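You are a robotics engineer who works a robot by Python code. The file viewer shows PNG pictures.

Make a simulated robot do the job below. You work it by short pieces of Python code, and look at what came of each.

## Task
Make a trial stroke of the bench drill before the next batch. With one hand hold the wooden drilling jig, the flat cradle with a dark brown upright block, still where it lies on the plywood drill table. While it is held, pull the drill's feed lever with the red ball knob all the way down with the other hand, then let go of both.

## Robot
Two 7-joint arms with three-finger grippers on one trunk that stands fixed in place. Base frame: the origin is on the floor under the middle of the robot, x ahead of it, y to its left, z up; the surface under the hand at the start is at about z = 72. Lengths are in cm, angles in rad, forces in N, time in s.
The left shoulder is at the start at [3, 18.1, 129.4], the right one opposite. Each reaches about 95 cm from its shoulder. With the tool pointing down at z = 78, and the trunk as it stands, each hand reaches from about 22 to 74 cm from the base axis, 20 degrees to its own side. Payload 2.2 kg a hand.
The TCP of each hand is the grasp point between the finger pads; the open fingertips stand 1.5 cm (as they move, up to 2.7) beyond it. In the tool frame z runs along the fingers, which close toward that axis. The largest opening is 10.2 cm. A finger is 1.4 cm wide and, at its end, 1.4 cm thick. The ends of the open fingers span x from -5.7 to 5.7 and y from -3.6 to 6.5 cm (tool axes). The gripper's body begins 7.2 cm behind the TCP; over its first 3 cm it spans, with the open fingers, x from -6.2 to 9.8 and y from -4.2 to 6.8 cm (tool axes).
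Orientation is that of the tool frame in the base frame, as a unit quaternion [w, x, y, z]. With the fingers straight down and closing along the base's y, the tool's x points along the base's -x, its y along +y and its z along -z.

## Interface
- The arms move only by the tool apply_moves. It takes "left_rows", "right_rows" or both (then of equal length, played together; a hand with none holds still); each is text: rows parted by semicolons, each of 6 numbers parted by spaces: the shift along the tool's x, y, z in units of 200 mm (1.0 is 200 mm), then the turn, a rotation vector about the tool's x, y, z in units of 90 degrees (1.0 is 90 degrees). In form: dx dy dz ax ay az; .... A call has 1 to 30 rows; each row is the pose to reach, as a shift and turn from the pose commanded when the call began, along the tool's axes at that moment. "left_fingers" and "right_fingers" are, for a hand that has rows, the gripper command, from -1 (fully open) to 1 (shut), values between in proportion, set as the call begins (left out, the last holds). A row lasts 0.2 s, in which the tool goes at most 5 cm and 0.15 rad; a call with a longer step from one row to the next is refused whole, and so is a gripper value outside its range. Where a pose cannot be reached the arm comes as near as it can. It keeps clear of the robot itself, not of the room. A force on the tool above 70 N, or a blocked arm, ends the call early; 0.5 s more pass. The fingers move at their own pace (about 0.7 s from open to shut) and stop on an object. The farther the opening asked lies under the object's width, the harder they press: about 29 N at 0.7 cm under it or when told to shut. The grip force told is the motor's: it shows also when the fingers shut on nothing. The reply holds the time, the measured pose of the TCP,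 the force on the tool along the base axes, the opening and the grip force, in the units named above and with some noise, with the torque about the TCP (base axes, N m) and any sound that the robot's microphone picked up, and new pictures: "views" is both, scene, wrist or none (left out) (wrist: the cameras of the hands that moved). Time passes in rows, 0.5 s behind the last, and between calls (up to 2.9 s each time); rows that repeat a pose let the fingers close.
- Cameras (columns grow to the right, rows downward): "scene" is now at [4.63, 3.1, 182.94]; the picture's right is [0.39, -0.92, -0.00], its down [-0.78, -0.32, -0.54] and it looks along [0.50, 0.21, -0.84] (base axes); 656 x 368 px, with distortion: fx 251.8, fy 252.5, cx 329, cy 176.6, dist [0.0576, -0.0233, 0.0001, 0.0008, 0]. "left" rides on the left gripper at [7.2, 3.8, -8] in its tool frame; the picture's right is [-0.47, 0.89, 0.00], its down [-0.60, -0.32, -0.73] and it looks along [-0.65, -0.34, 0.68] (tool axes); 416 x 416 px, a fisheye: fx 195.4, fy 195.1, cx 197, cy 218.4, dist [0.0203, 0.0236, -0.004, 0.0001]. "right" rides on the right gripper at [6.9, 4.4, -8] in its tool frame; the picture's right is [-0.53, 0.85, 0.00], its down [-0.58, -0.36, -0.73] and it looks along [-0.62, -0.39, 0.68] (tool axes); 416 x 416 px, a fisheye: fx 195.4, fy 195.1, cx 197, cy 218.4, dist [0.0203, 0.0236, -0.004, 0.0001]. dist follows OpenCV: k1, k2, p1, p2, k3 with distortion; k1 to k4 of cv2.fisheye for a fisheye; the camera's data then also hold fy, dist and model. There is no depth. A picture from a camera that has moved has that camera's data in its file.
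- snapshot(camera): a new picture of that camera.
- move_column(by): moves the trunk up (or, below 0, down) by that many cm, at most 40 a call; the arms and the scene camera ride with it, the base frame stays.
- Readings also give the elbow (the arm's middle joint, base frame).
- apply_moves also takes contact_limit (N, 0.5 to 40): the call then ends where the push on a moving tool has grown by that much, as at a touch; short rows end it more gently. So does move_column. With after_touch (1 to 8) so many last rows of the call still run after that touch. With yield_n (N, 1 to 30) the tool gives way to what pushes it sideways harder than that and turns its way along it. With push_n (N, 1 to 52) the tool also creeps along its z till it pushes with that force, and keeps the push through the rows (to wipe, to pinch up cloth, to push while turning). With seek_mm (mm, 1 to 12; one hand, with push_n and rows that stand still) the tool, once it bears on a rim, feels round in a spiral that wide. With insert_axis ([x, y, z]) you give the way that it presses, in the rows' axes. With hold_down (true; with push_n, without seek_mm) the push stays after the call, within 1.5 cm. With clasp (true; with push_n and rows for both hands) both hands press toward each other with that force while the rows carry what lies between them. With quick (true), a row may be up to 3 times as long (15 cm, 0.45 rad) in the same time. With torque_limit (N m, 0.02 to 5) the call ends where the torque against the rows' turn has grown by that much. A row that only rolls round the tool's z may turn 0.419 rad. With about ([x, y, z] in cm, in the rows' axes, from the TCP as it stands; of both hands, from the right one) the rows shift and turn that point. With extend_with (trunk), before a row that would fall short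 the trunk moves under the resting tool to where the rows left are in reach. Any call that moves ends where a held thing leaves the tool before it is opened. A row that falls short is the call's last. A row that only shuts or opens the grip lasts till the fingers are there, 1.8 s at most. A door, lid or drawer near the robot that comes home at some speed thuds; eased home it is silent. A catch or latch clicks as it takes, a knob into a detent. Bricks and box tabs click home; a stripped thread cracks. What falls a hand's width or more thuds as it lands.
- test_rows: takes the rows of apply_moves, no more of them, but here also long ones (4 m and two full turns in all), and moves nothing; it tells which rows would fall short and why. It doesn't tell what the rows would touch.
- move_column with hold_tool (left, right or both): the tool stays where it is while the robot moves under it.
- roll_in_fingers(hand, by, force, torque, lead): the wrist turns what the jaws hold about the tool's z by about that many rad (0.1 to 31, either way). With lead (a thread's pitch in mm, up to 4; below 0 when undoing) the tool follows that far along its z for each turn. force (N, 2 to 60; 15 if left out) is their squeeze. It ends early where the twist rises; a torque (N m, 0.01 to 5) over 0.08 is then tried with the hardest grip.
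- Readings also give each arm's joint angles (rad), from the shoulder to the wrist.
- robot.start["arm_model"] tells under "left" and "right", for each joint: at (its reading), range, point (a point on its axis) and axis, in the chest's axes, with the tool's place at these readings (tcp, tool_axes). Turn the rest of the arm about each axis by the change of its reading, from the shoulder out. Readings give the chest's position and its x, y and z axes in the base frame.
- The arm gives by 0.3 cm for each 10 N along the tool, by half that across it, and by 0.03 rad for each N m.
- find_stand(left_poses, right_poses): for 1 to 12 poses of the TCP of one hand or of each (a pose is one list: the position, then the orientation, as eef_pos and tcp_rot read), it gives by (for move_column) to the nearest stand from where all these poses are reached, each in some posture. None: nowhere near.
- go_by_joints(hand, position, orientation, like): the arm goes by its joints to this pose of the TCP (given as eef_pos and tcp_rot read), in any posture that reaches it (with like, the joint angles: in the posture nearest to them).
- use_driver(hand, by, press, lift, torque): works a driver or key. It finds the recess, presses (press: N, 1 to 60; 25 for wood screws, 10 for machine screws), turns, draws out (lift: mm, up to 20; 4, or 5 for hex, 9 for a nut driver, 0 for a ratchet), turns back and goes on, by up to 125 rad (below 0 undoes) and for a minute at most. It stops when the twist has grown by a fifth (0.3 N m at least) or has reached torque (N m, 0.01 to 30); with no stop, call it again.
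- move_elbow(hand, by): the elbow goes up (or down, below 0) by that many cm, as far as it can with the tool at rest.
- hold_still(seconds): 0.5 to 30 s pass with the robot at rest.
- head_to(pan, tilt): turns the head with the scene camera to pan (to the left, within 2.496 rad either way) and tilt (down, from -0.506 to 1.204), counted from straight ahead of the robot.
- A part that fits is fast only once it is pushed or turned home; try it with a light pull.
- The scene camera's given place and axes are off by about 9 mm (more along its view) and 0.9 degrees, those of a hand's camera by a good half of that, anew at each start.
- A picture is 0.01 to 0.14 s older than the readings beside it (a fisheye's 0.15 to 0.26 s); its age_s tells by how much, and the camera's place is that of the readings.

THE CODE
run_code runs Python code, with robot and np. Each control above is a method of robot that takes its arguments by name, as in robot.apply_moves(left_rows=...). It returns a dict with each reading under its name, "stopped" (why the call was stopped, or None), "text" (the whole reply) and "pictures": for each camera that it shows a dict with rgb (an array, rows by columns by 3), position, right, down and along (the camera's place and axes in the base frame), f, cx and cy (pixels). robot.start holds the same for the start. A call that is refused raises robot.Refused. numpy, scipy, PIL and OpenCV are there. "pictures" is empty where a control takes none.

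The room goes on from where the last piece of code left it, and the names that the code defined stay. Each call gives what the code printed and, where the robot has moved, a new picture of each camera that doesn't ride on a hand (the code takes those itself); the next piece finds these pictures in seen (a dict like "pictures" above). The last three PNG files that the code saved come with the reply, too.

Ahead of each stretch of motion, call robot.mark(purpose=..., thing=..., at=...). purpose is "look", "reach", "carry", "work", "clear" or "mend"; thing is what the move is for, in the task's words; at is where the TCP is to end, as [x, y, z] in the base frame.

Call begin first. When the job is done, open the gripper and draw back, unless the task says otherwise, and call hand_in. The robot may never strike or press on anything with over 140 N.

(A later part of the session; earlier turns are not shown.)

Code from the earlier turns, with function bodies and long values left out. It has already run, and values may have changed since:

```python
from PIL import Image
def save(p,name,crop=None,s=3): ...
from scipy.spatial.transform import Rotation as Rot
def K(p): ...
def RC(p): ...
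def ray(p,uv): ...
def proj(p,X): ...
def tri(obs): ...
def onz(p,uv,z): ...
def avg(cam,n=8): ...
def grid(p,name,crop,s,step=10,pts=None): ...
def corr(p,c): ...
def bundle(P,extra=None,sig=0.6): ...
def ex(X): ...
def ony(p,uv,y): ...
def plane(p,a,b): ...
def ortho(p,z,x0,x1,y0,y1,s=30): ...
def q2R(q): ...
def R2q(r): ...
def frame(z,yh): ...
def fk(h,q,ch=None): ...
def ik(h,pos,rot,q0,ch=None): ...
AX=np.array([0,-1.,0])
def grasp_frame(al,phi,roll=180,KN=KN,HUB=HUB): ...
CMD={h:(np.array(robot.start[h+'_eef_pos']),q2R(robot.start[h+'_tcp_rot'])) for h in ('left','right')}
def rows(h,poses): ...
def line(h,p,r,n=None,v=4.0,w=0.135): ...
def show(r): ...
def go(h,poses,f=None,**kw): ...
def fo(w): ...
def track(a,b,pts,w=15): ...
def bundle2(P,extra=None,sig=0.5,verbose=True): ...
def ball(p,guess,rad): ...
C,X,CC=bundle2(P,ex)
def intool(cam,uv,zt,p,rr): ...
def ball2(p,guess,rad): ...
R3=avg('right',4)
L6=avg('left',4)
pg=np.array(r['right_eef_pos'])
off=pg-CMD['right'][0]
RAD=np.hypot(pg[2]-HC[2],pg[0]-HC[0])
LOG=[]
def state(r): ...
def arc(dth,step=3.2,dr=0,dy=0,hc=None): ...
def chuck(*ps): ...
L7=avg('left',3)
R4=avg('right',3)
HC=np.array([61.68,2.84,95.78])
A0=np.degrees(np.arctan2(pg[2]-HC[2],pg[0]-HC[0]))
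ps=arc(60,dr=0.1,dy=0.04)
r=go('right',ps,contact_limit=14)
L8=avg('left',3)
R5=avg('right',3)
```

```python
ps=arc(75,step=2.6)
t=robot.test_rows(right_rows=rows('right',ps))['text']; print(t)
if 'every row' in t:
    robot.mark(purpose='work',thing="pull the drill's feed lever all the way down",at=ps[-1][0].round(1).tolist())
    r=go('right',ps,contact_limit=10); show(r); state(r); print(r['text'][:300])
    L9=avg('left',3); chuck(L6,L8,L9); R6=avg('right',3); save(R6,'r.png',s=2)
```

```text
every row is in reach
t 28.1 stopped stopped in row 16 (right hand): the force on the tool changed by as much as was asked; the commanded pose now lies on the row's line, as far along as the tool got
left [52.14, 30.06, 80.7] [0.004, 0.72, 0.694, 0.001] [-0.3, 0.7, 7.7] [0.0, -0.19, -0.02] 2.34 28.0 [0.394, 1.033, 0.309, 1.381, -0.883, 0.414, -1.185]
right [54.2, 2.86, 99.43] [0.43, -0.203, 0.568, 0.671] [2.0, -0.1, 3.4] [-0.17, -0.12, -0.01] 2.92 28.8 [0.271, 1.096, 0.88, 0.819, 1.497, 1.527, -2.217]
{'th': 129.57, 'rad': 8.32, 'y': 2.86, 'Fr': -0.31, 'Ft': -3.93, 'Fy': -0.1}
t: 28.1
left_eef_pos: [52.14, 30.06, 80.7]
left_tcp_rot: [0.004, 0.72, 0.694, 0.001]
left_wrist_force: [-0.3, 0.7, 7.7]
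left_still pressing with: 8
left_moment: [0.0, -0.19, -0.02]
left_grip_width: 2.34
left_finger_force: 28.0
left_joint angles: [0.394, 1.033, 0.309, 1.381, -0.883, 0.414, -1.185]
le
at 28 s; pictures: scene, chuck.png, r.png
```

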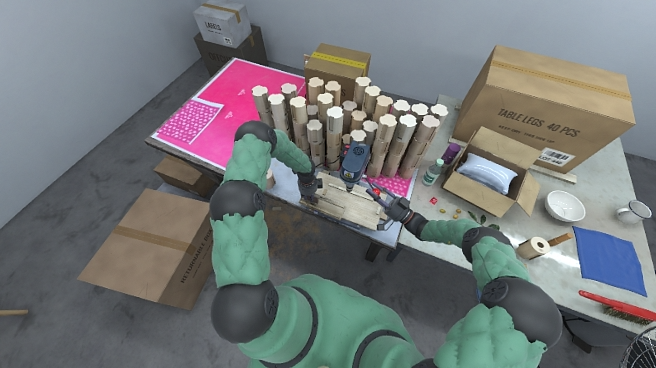

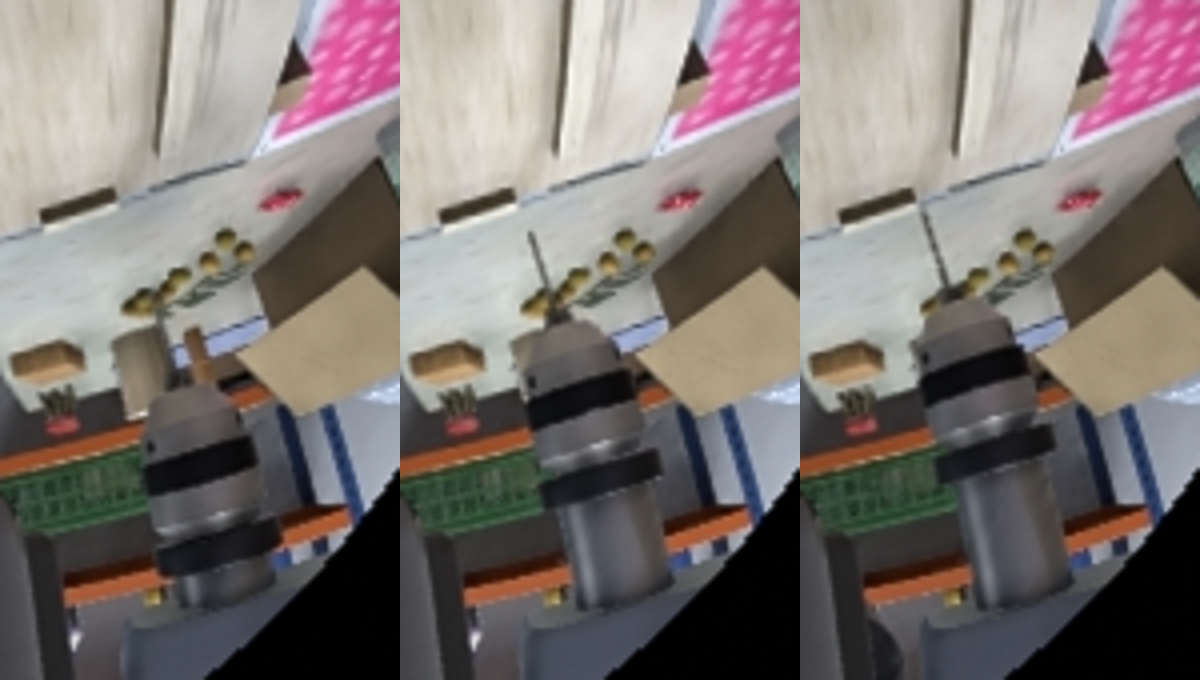

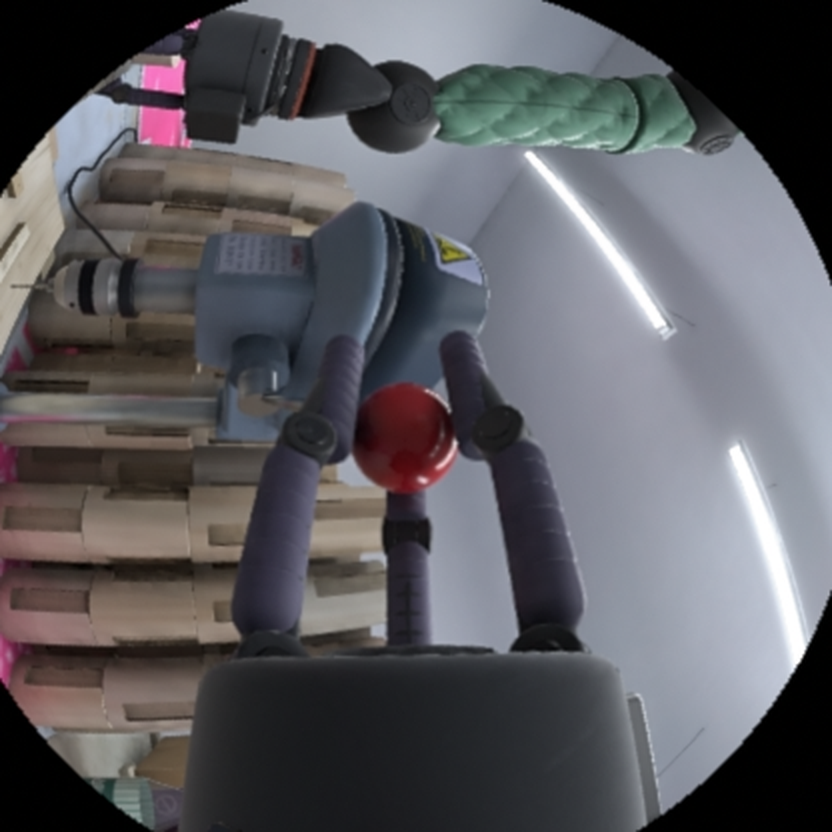

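```python
off=np.zeros(3)
ps=arc(2.6,step=0.65); ps+= [ps[-1]]*3
robot.mark(purpose='work',thing="pull the drill's feed lever all the way down",at=ps[-1][0].round(1).tolist())
r=go('right',ps,contact_limit=25); show(r); state(r)
L10=avg('left',3); chuck(L9,L10); print(track(L9,L10,[(333.5,323),(339,343),(321,319)],w=13))
```

```text
t 29.6 stopped None
left [52.14, 30.06, 80.7] [0.004, 0.72, 0.694, 0.001] [0.8, -0.3, 8.2] [-0.07, -0.16, -0.01] 2.34 28.3 [0.394, 1.033, 0.309, 1.381, -0.885, 0.414, -1.185]
right [54.03, 2.76, 99.38] [0.439, -0.211, 0.561, 0.67] [3.0, 0.5, 11.3] [-0.14, 0.39, 0.01] 2.92 29.7 [0.274, 1.115, 0.874, 0.801, 1.492, 1.541, -2.238]
{'th': 130.38, 'rad': 8.45, 'y': 2.76, 'Fr': 0.14, 'Ft': -10.65, 'Fy': 0.53}
[[333.77 322.68]
 [338.97 342.84]
 [321.09 318.91]]
at 30 s; pictures: scene, chuck.png
```

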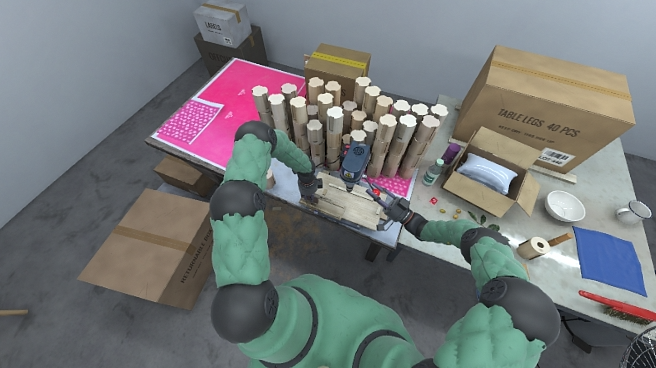

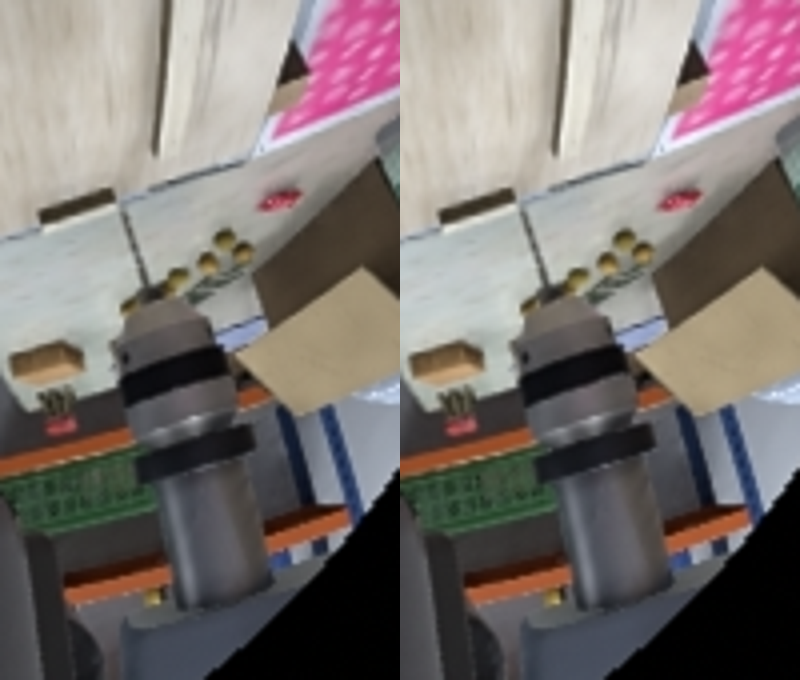

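```python
robot.mark(purpose='work',thing="ease the drill's feed lever back to its rest",at=pg.round(1).tolist())
r=go('right',arc(-7,step=2.4)); s=state(r)
if s['Ft']<-1.0 and not r['stopped']:
    p0,r0=CMD['right']; c=HC.copy(); c[1]=p0[1]; v=p0-c
    dth=-(np.degrees(np.arctan2(v[2],v[0]))-A0)+0.7; n=30; ps=[]
    for u in (1-np.cos(np.pi*np.arange(1,n+1)/n))/2:
        Q=Rot.from_rotvec(AX*np.radians(dth*u)); ps.append((c+Q.apply(v*(1+0.16*u/np.linalg.norm(v))),Q*r0))
    print(dth,ps[-1][0])
    r=go('right',ps); show(r); state(r)
L11=avg('left',3); chuck(L6,L10,L11); save(avg('right',3),'r.png',s=2)
```

```text
{'th': 124.76, 'rad': 8.37, 'y': 2.8, 'Fr': 0.86, 'Ft': -7.29, 'Fy': -0.6}
-124.46749599272968 [69.36  2.86 99.38]
t 36.9 stopped None
left [52.14, 30.06, 80.7] [0.003, 0.72, 0.694, 0.001] [-1.2, -1.2, 8.5] [-0.02, -0.22, 0.01] 2.34 29.0 [0.394, 1.03, 0.312, 1.382, -0.887, 0.412, -1.182]
right [69.35, 2.93, 99.44] [-0.331, 0.52, 0.631, 0.471] [6.2, 2.4, 3.8] [0.02, 0.27, 0.21] 2.92 28.6 [0.124, 1.356, 0.194, 0.777, 1.014, 1.134, 0.621]
{'th': 1.09, 'rad': 8.5, 'y': 2.93, 'Fr': 7.23, 'Ft': 0.76, 'Fy': 2.4}
at 37 s; pictures: scene, chuck.png, r.png
```

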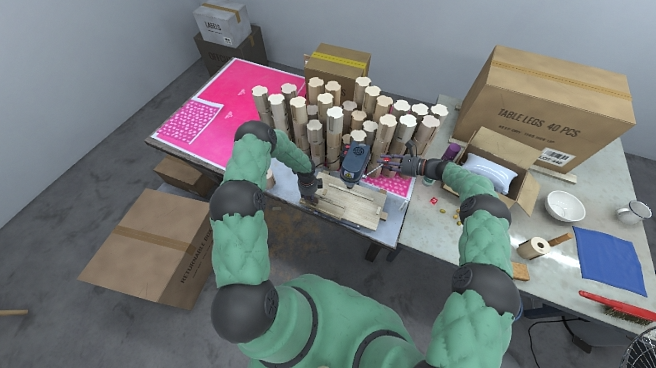

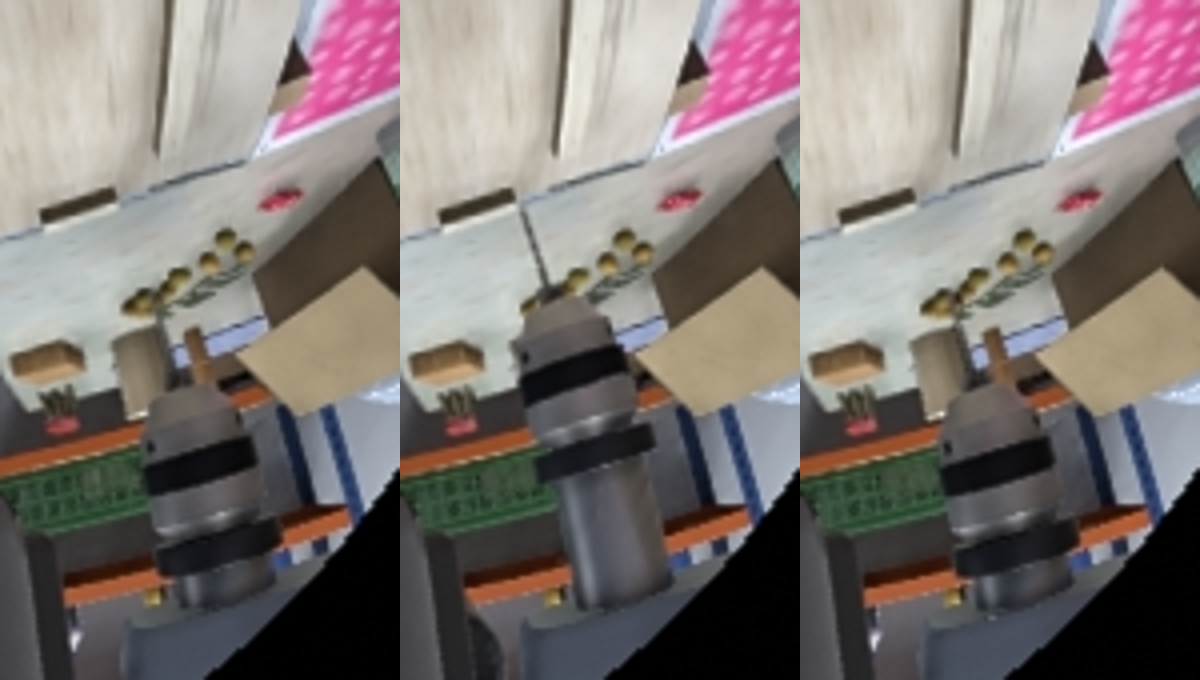

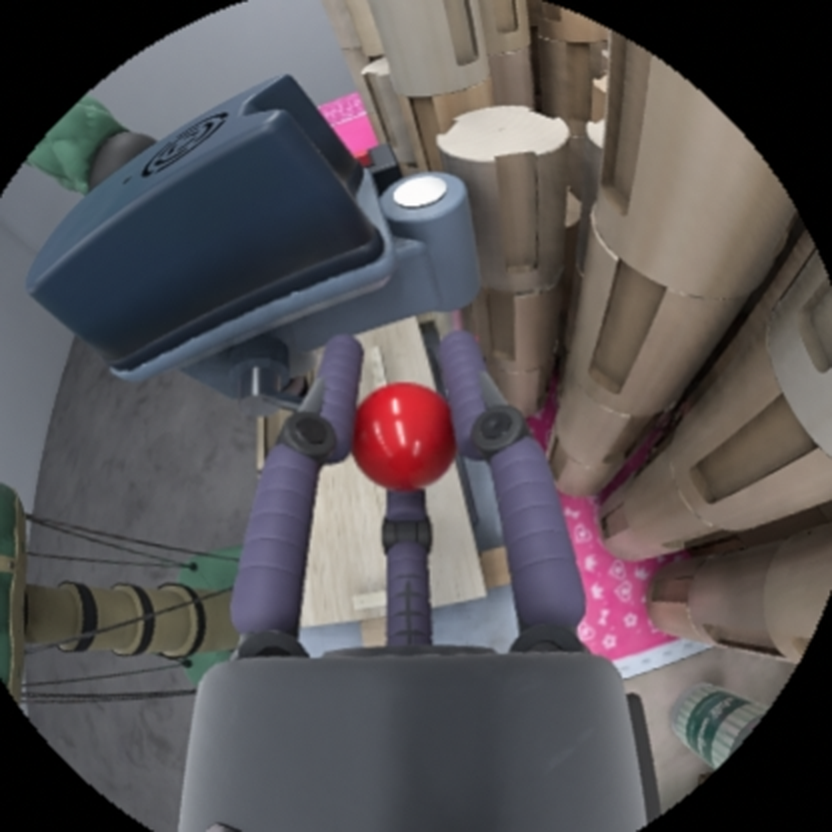

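```python
p0,r0=CMD['right']; e=p0-r0.apply([0,0,15])+[-2,0,0]
robot.mark(purpose='clear',thing="red ball knob of the drill's feed lever",at=e.round(1).tolist())
r=go('right',[(p0,r0)]*3+line('right',e,r0,n=9),fo(8.0)); show(r)
CMD['left']=(np.array(r['left_eef_pos']),q2R(r['left_tcp_rot']))
p0,r0=CMD['left']; e=p0+[0,0,18]
robot.mark(purpose='clear',thing='wooden drilling jig',at=e.round(1).tolist())
r=go('left',[(p0,r0)]*5+line('left',e,r0,n=10),-1.0); show(r); print([l for l in r['text'].split('\n') if 'sound' in l or 'heard' in l])
L12=avg('left',3); L12['cam']='left'
grid(corr(L12,C[1]),'l.png',(90,40,330,280),4,step=40,pts=[X[k] for k in ('w1','w2','w3','w4','stop_l','jig_fl','jig_fr','hole','tab_fl','tab_nr')])
S1=avg('scene',4); save(S1,'s.png',(230,60,500,270),4)
save(avg('right',2),'r.png',s=2)
```

```text
t 40.7 stopped None
left [52.14, 30.05, 80.7] [0.003, 0.72, 0.694, 0.001] [-0.2, 0.8, 7.2] [0.05, -0.18, -0.03] 2.34 28.6 [0.394, 1.031, 0.311, 1.382, -0.885, 0.412, -1.185]
right [66.01, -11.23, 104.22] [-0.331, 0.52, 0.632, 0.47] [-1.0, 0.0, -0.5] [0.0, 0.01, -0.01] 7.8 0.1 [0.311, 1.103, 0.234, 0.96, 0.909, 1.262, 0.564]
t 45.3 stopped None
left [52.01, 30.13, 98.33] [0.002, 0.719, 0.695, 0.0] [0.0, 0.0, 0.6] [-0.03, 0.01, -0.02] 9.97 0.1 [0.283, 0.654, 0.246, 1.665, -0.649, 0.567, -1.339]
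right [66.05, -11.19, 104.21] [-0.331, 0.52, 0.632, 0.47] [0.3, -0.2, -0.4] [0.0, 0.03, -0.01] 7.8 0.0 [0.309, 1.103, 0.234, 0.96, 0.909, 1.262, 0.564]
[]
at 45 s; pictures: scene, l.png, s.png, r.png
```

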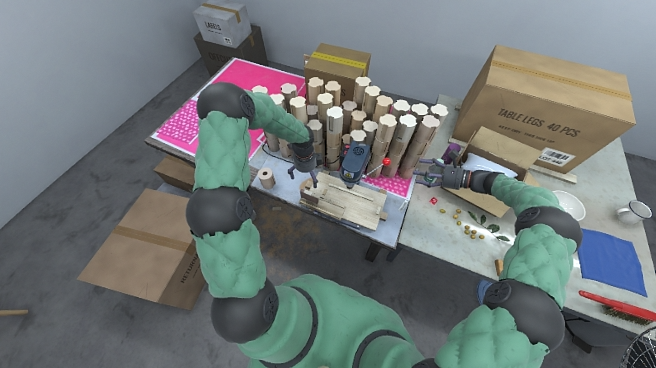

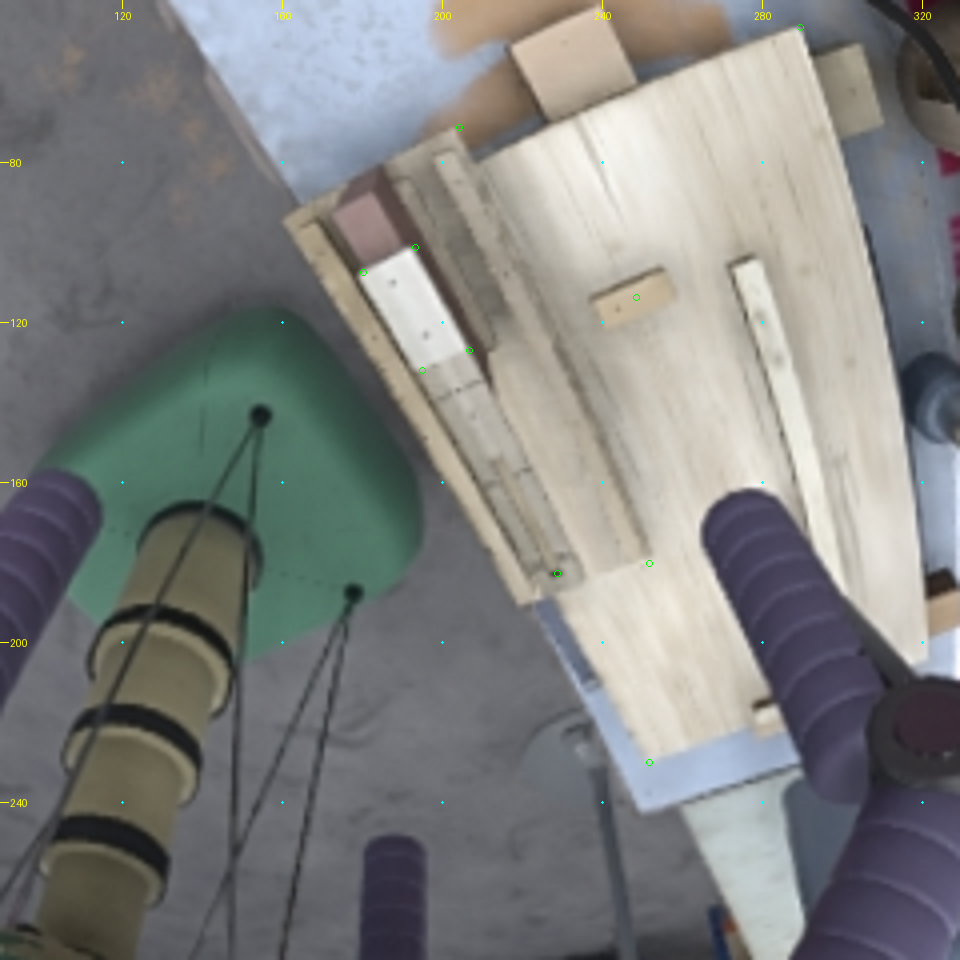

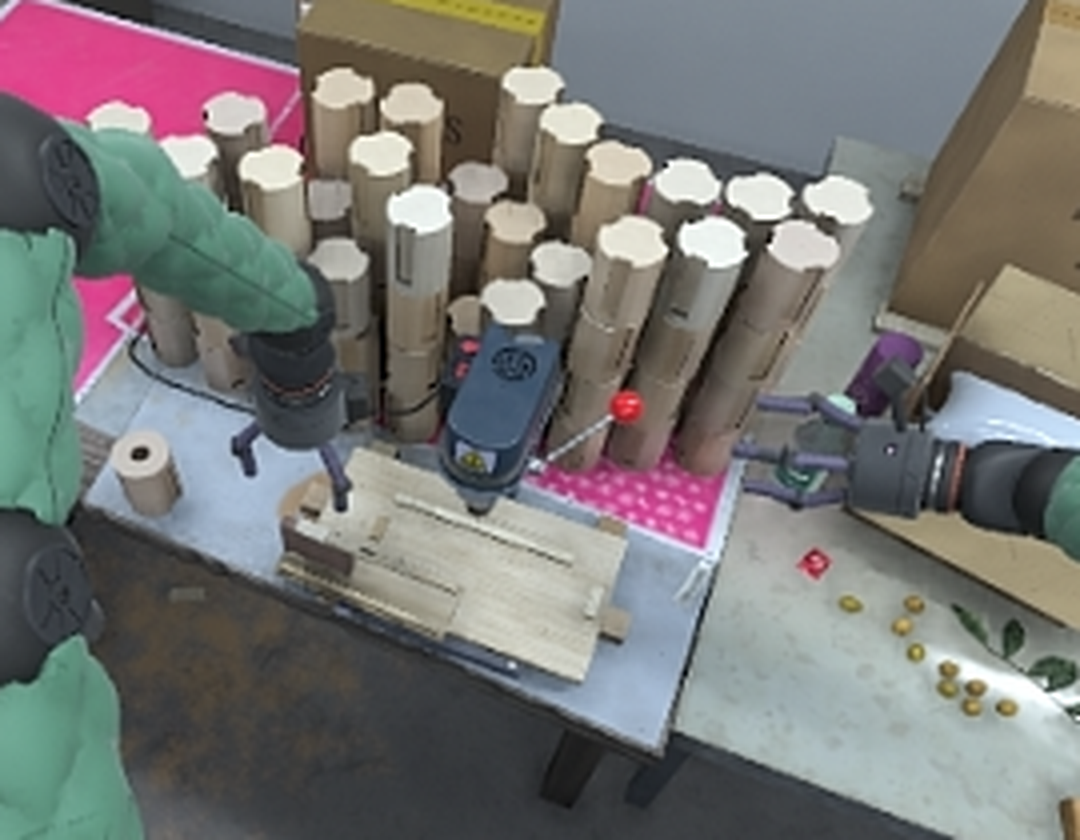

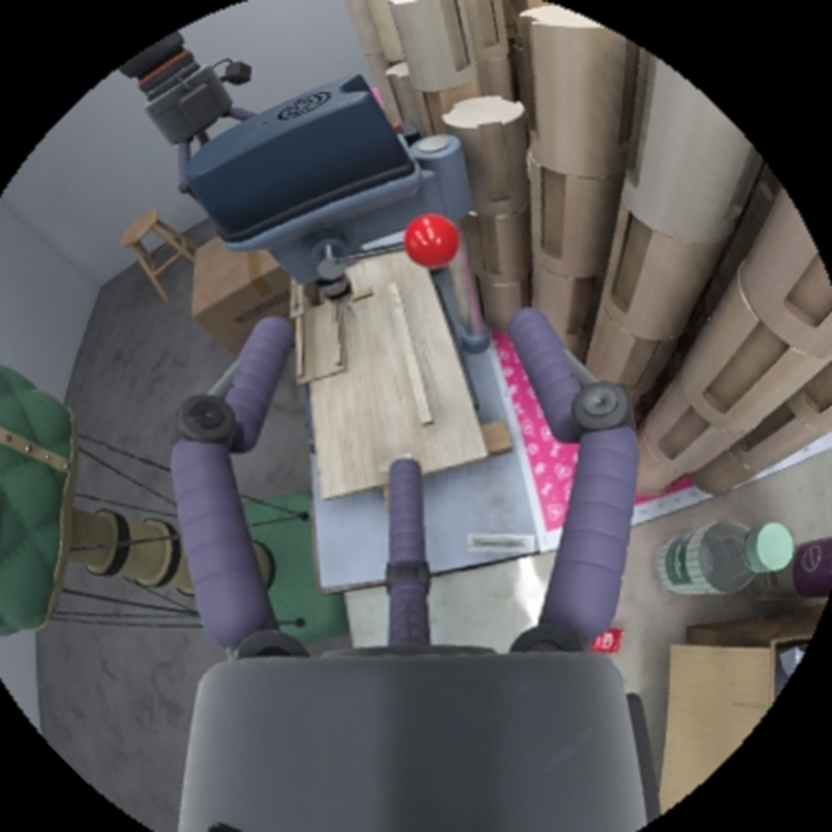

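Request:
hand_in()

```text
Handed in.
```

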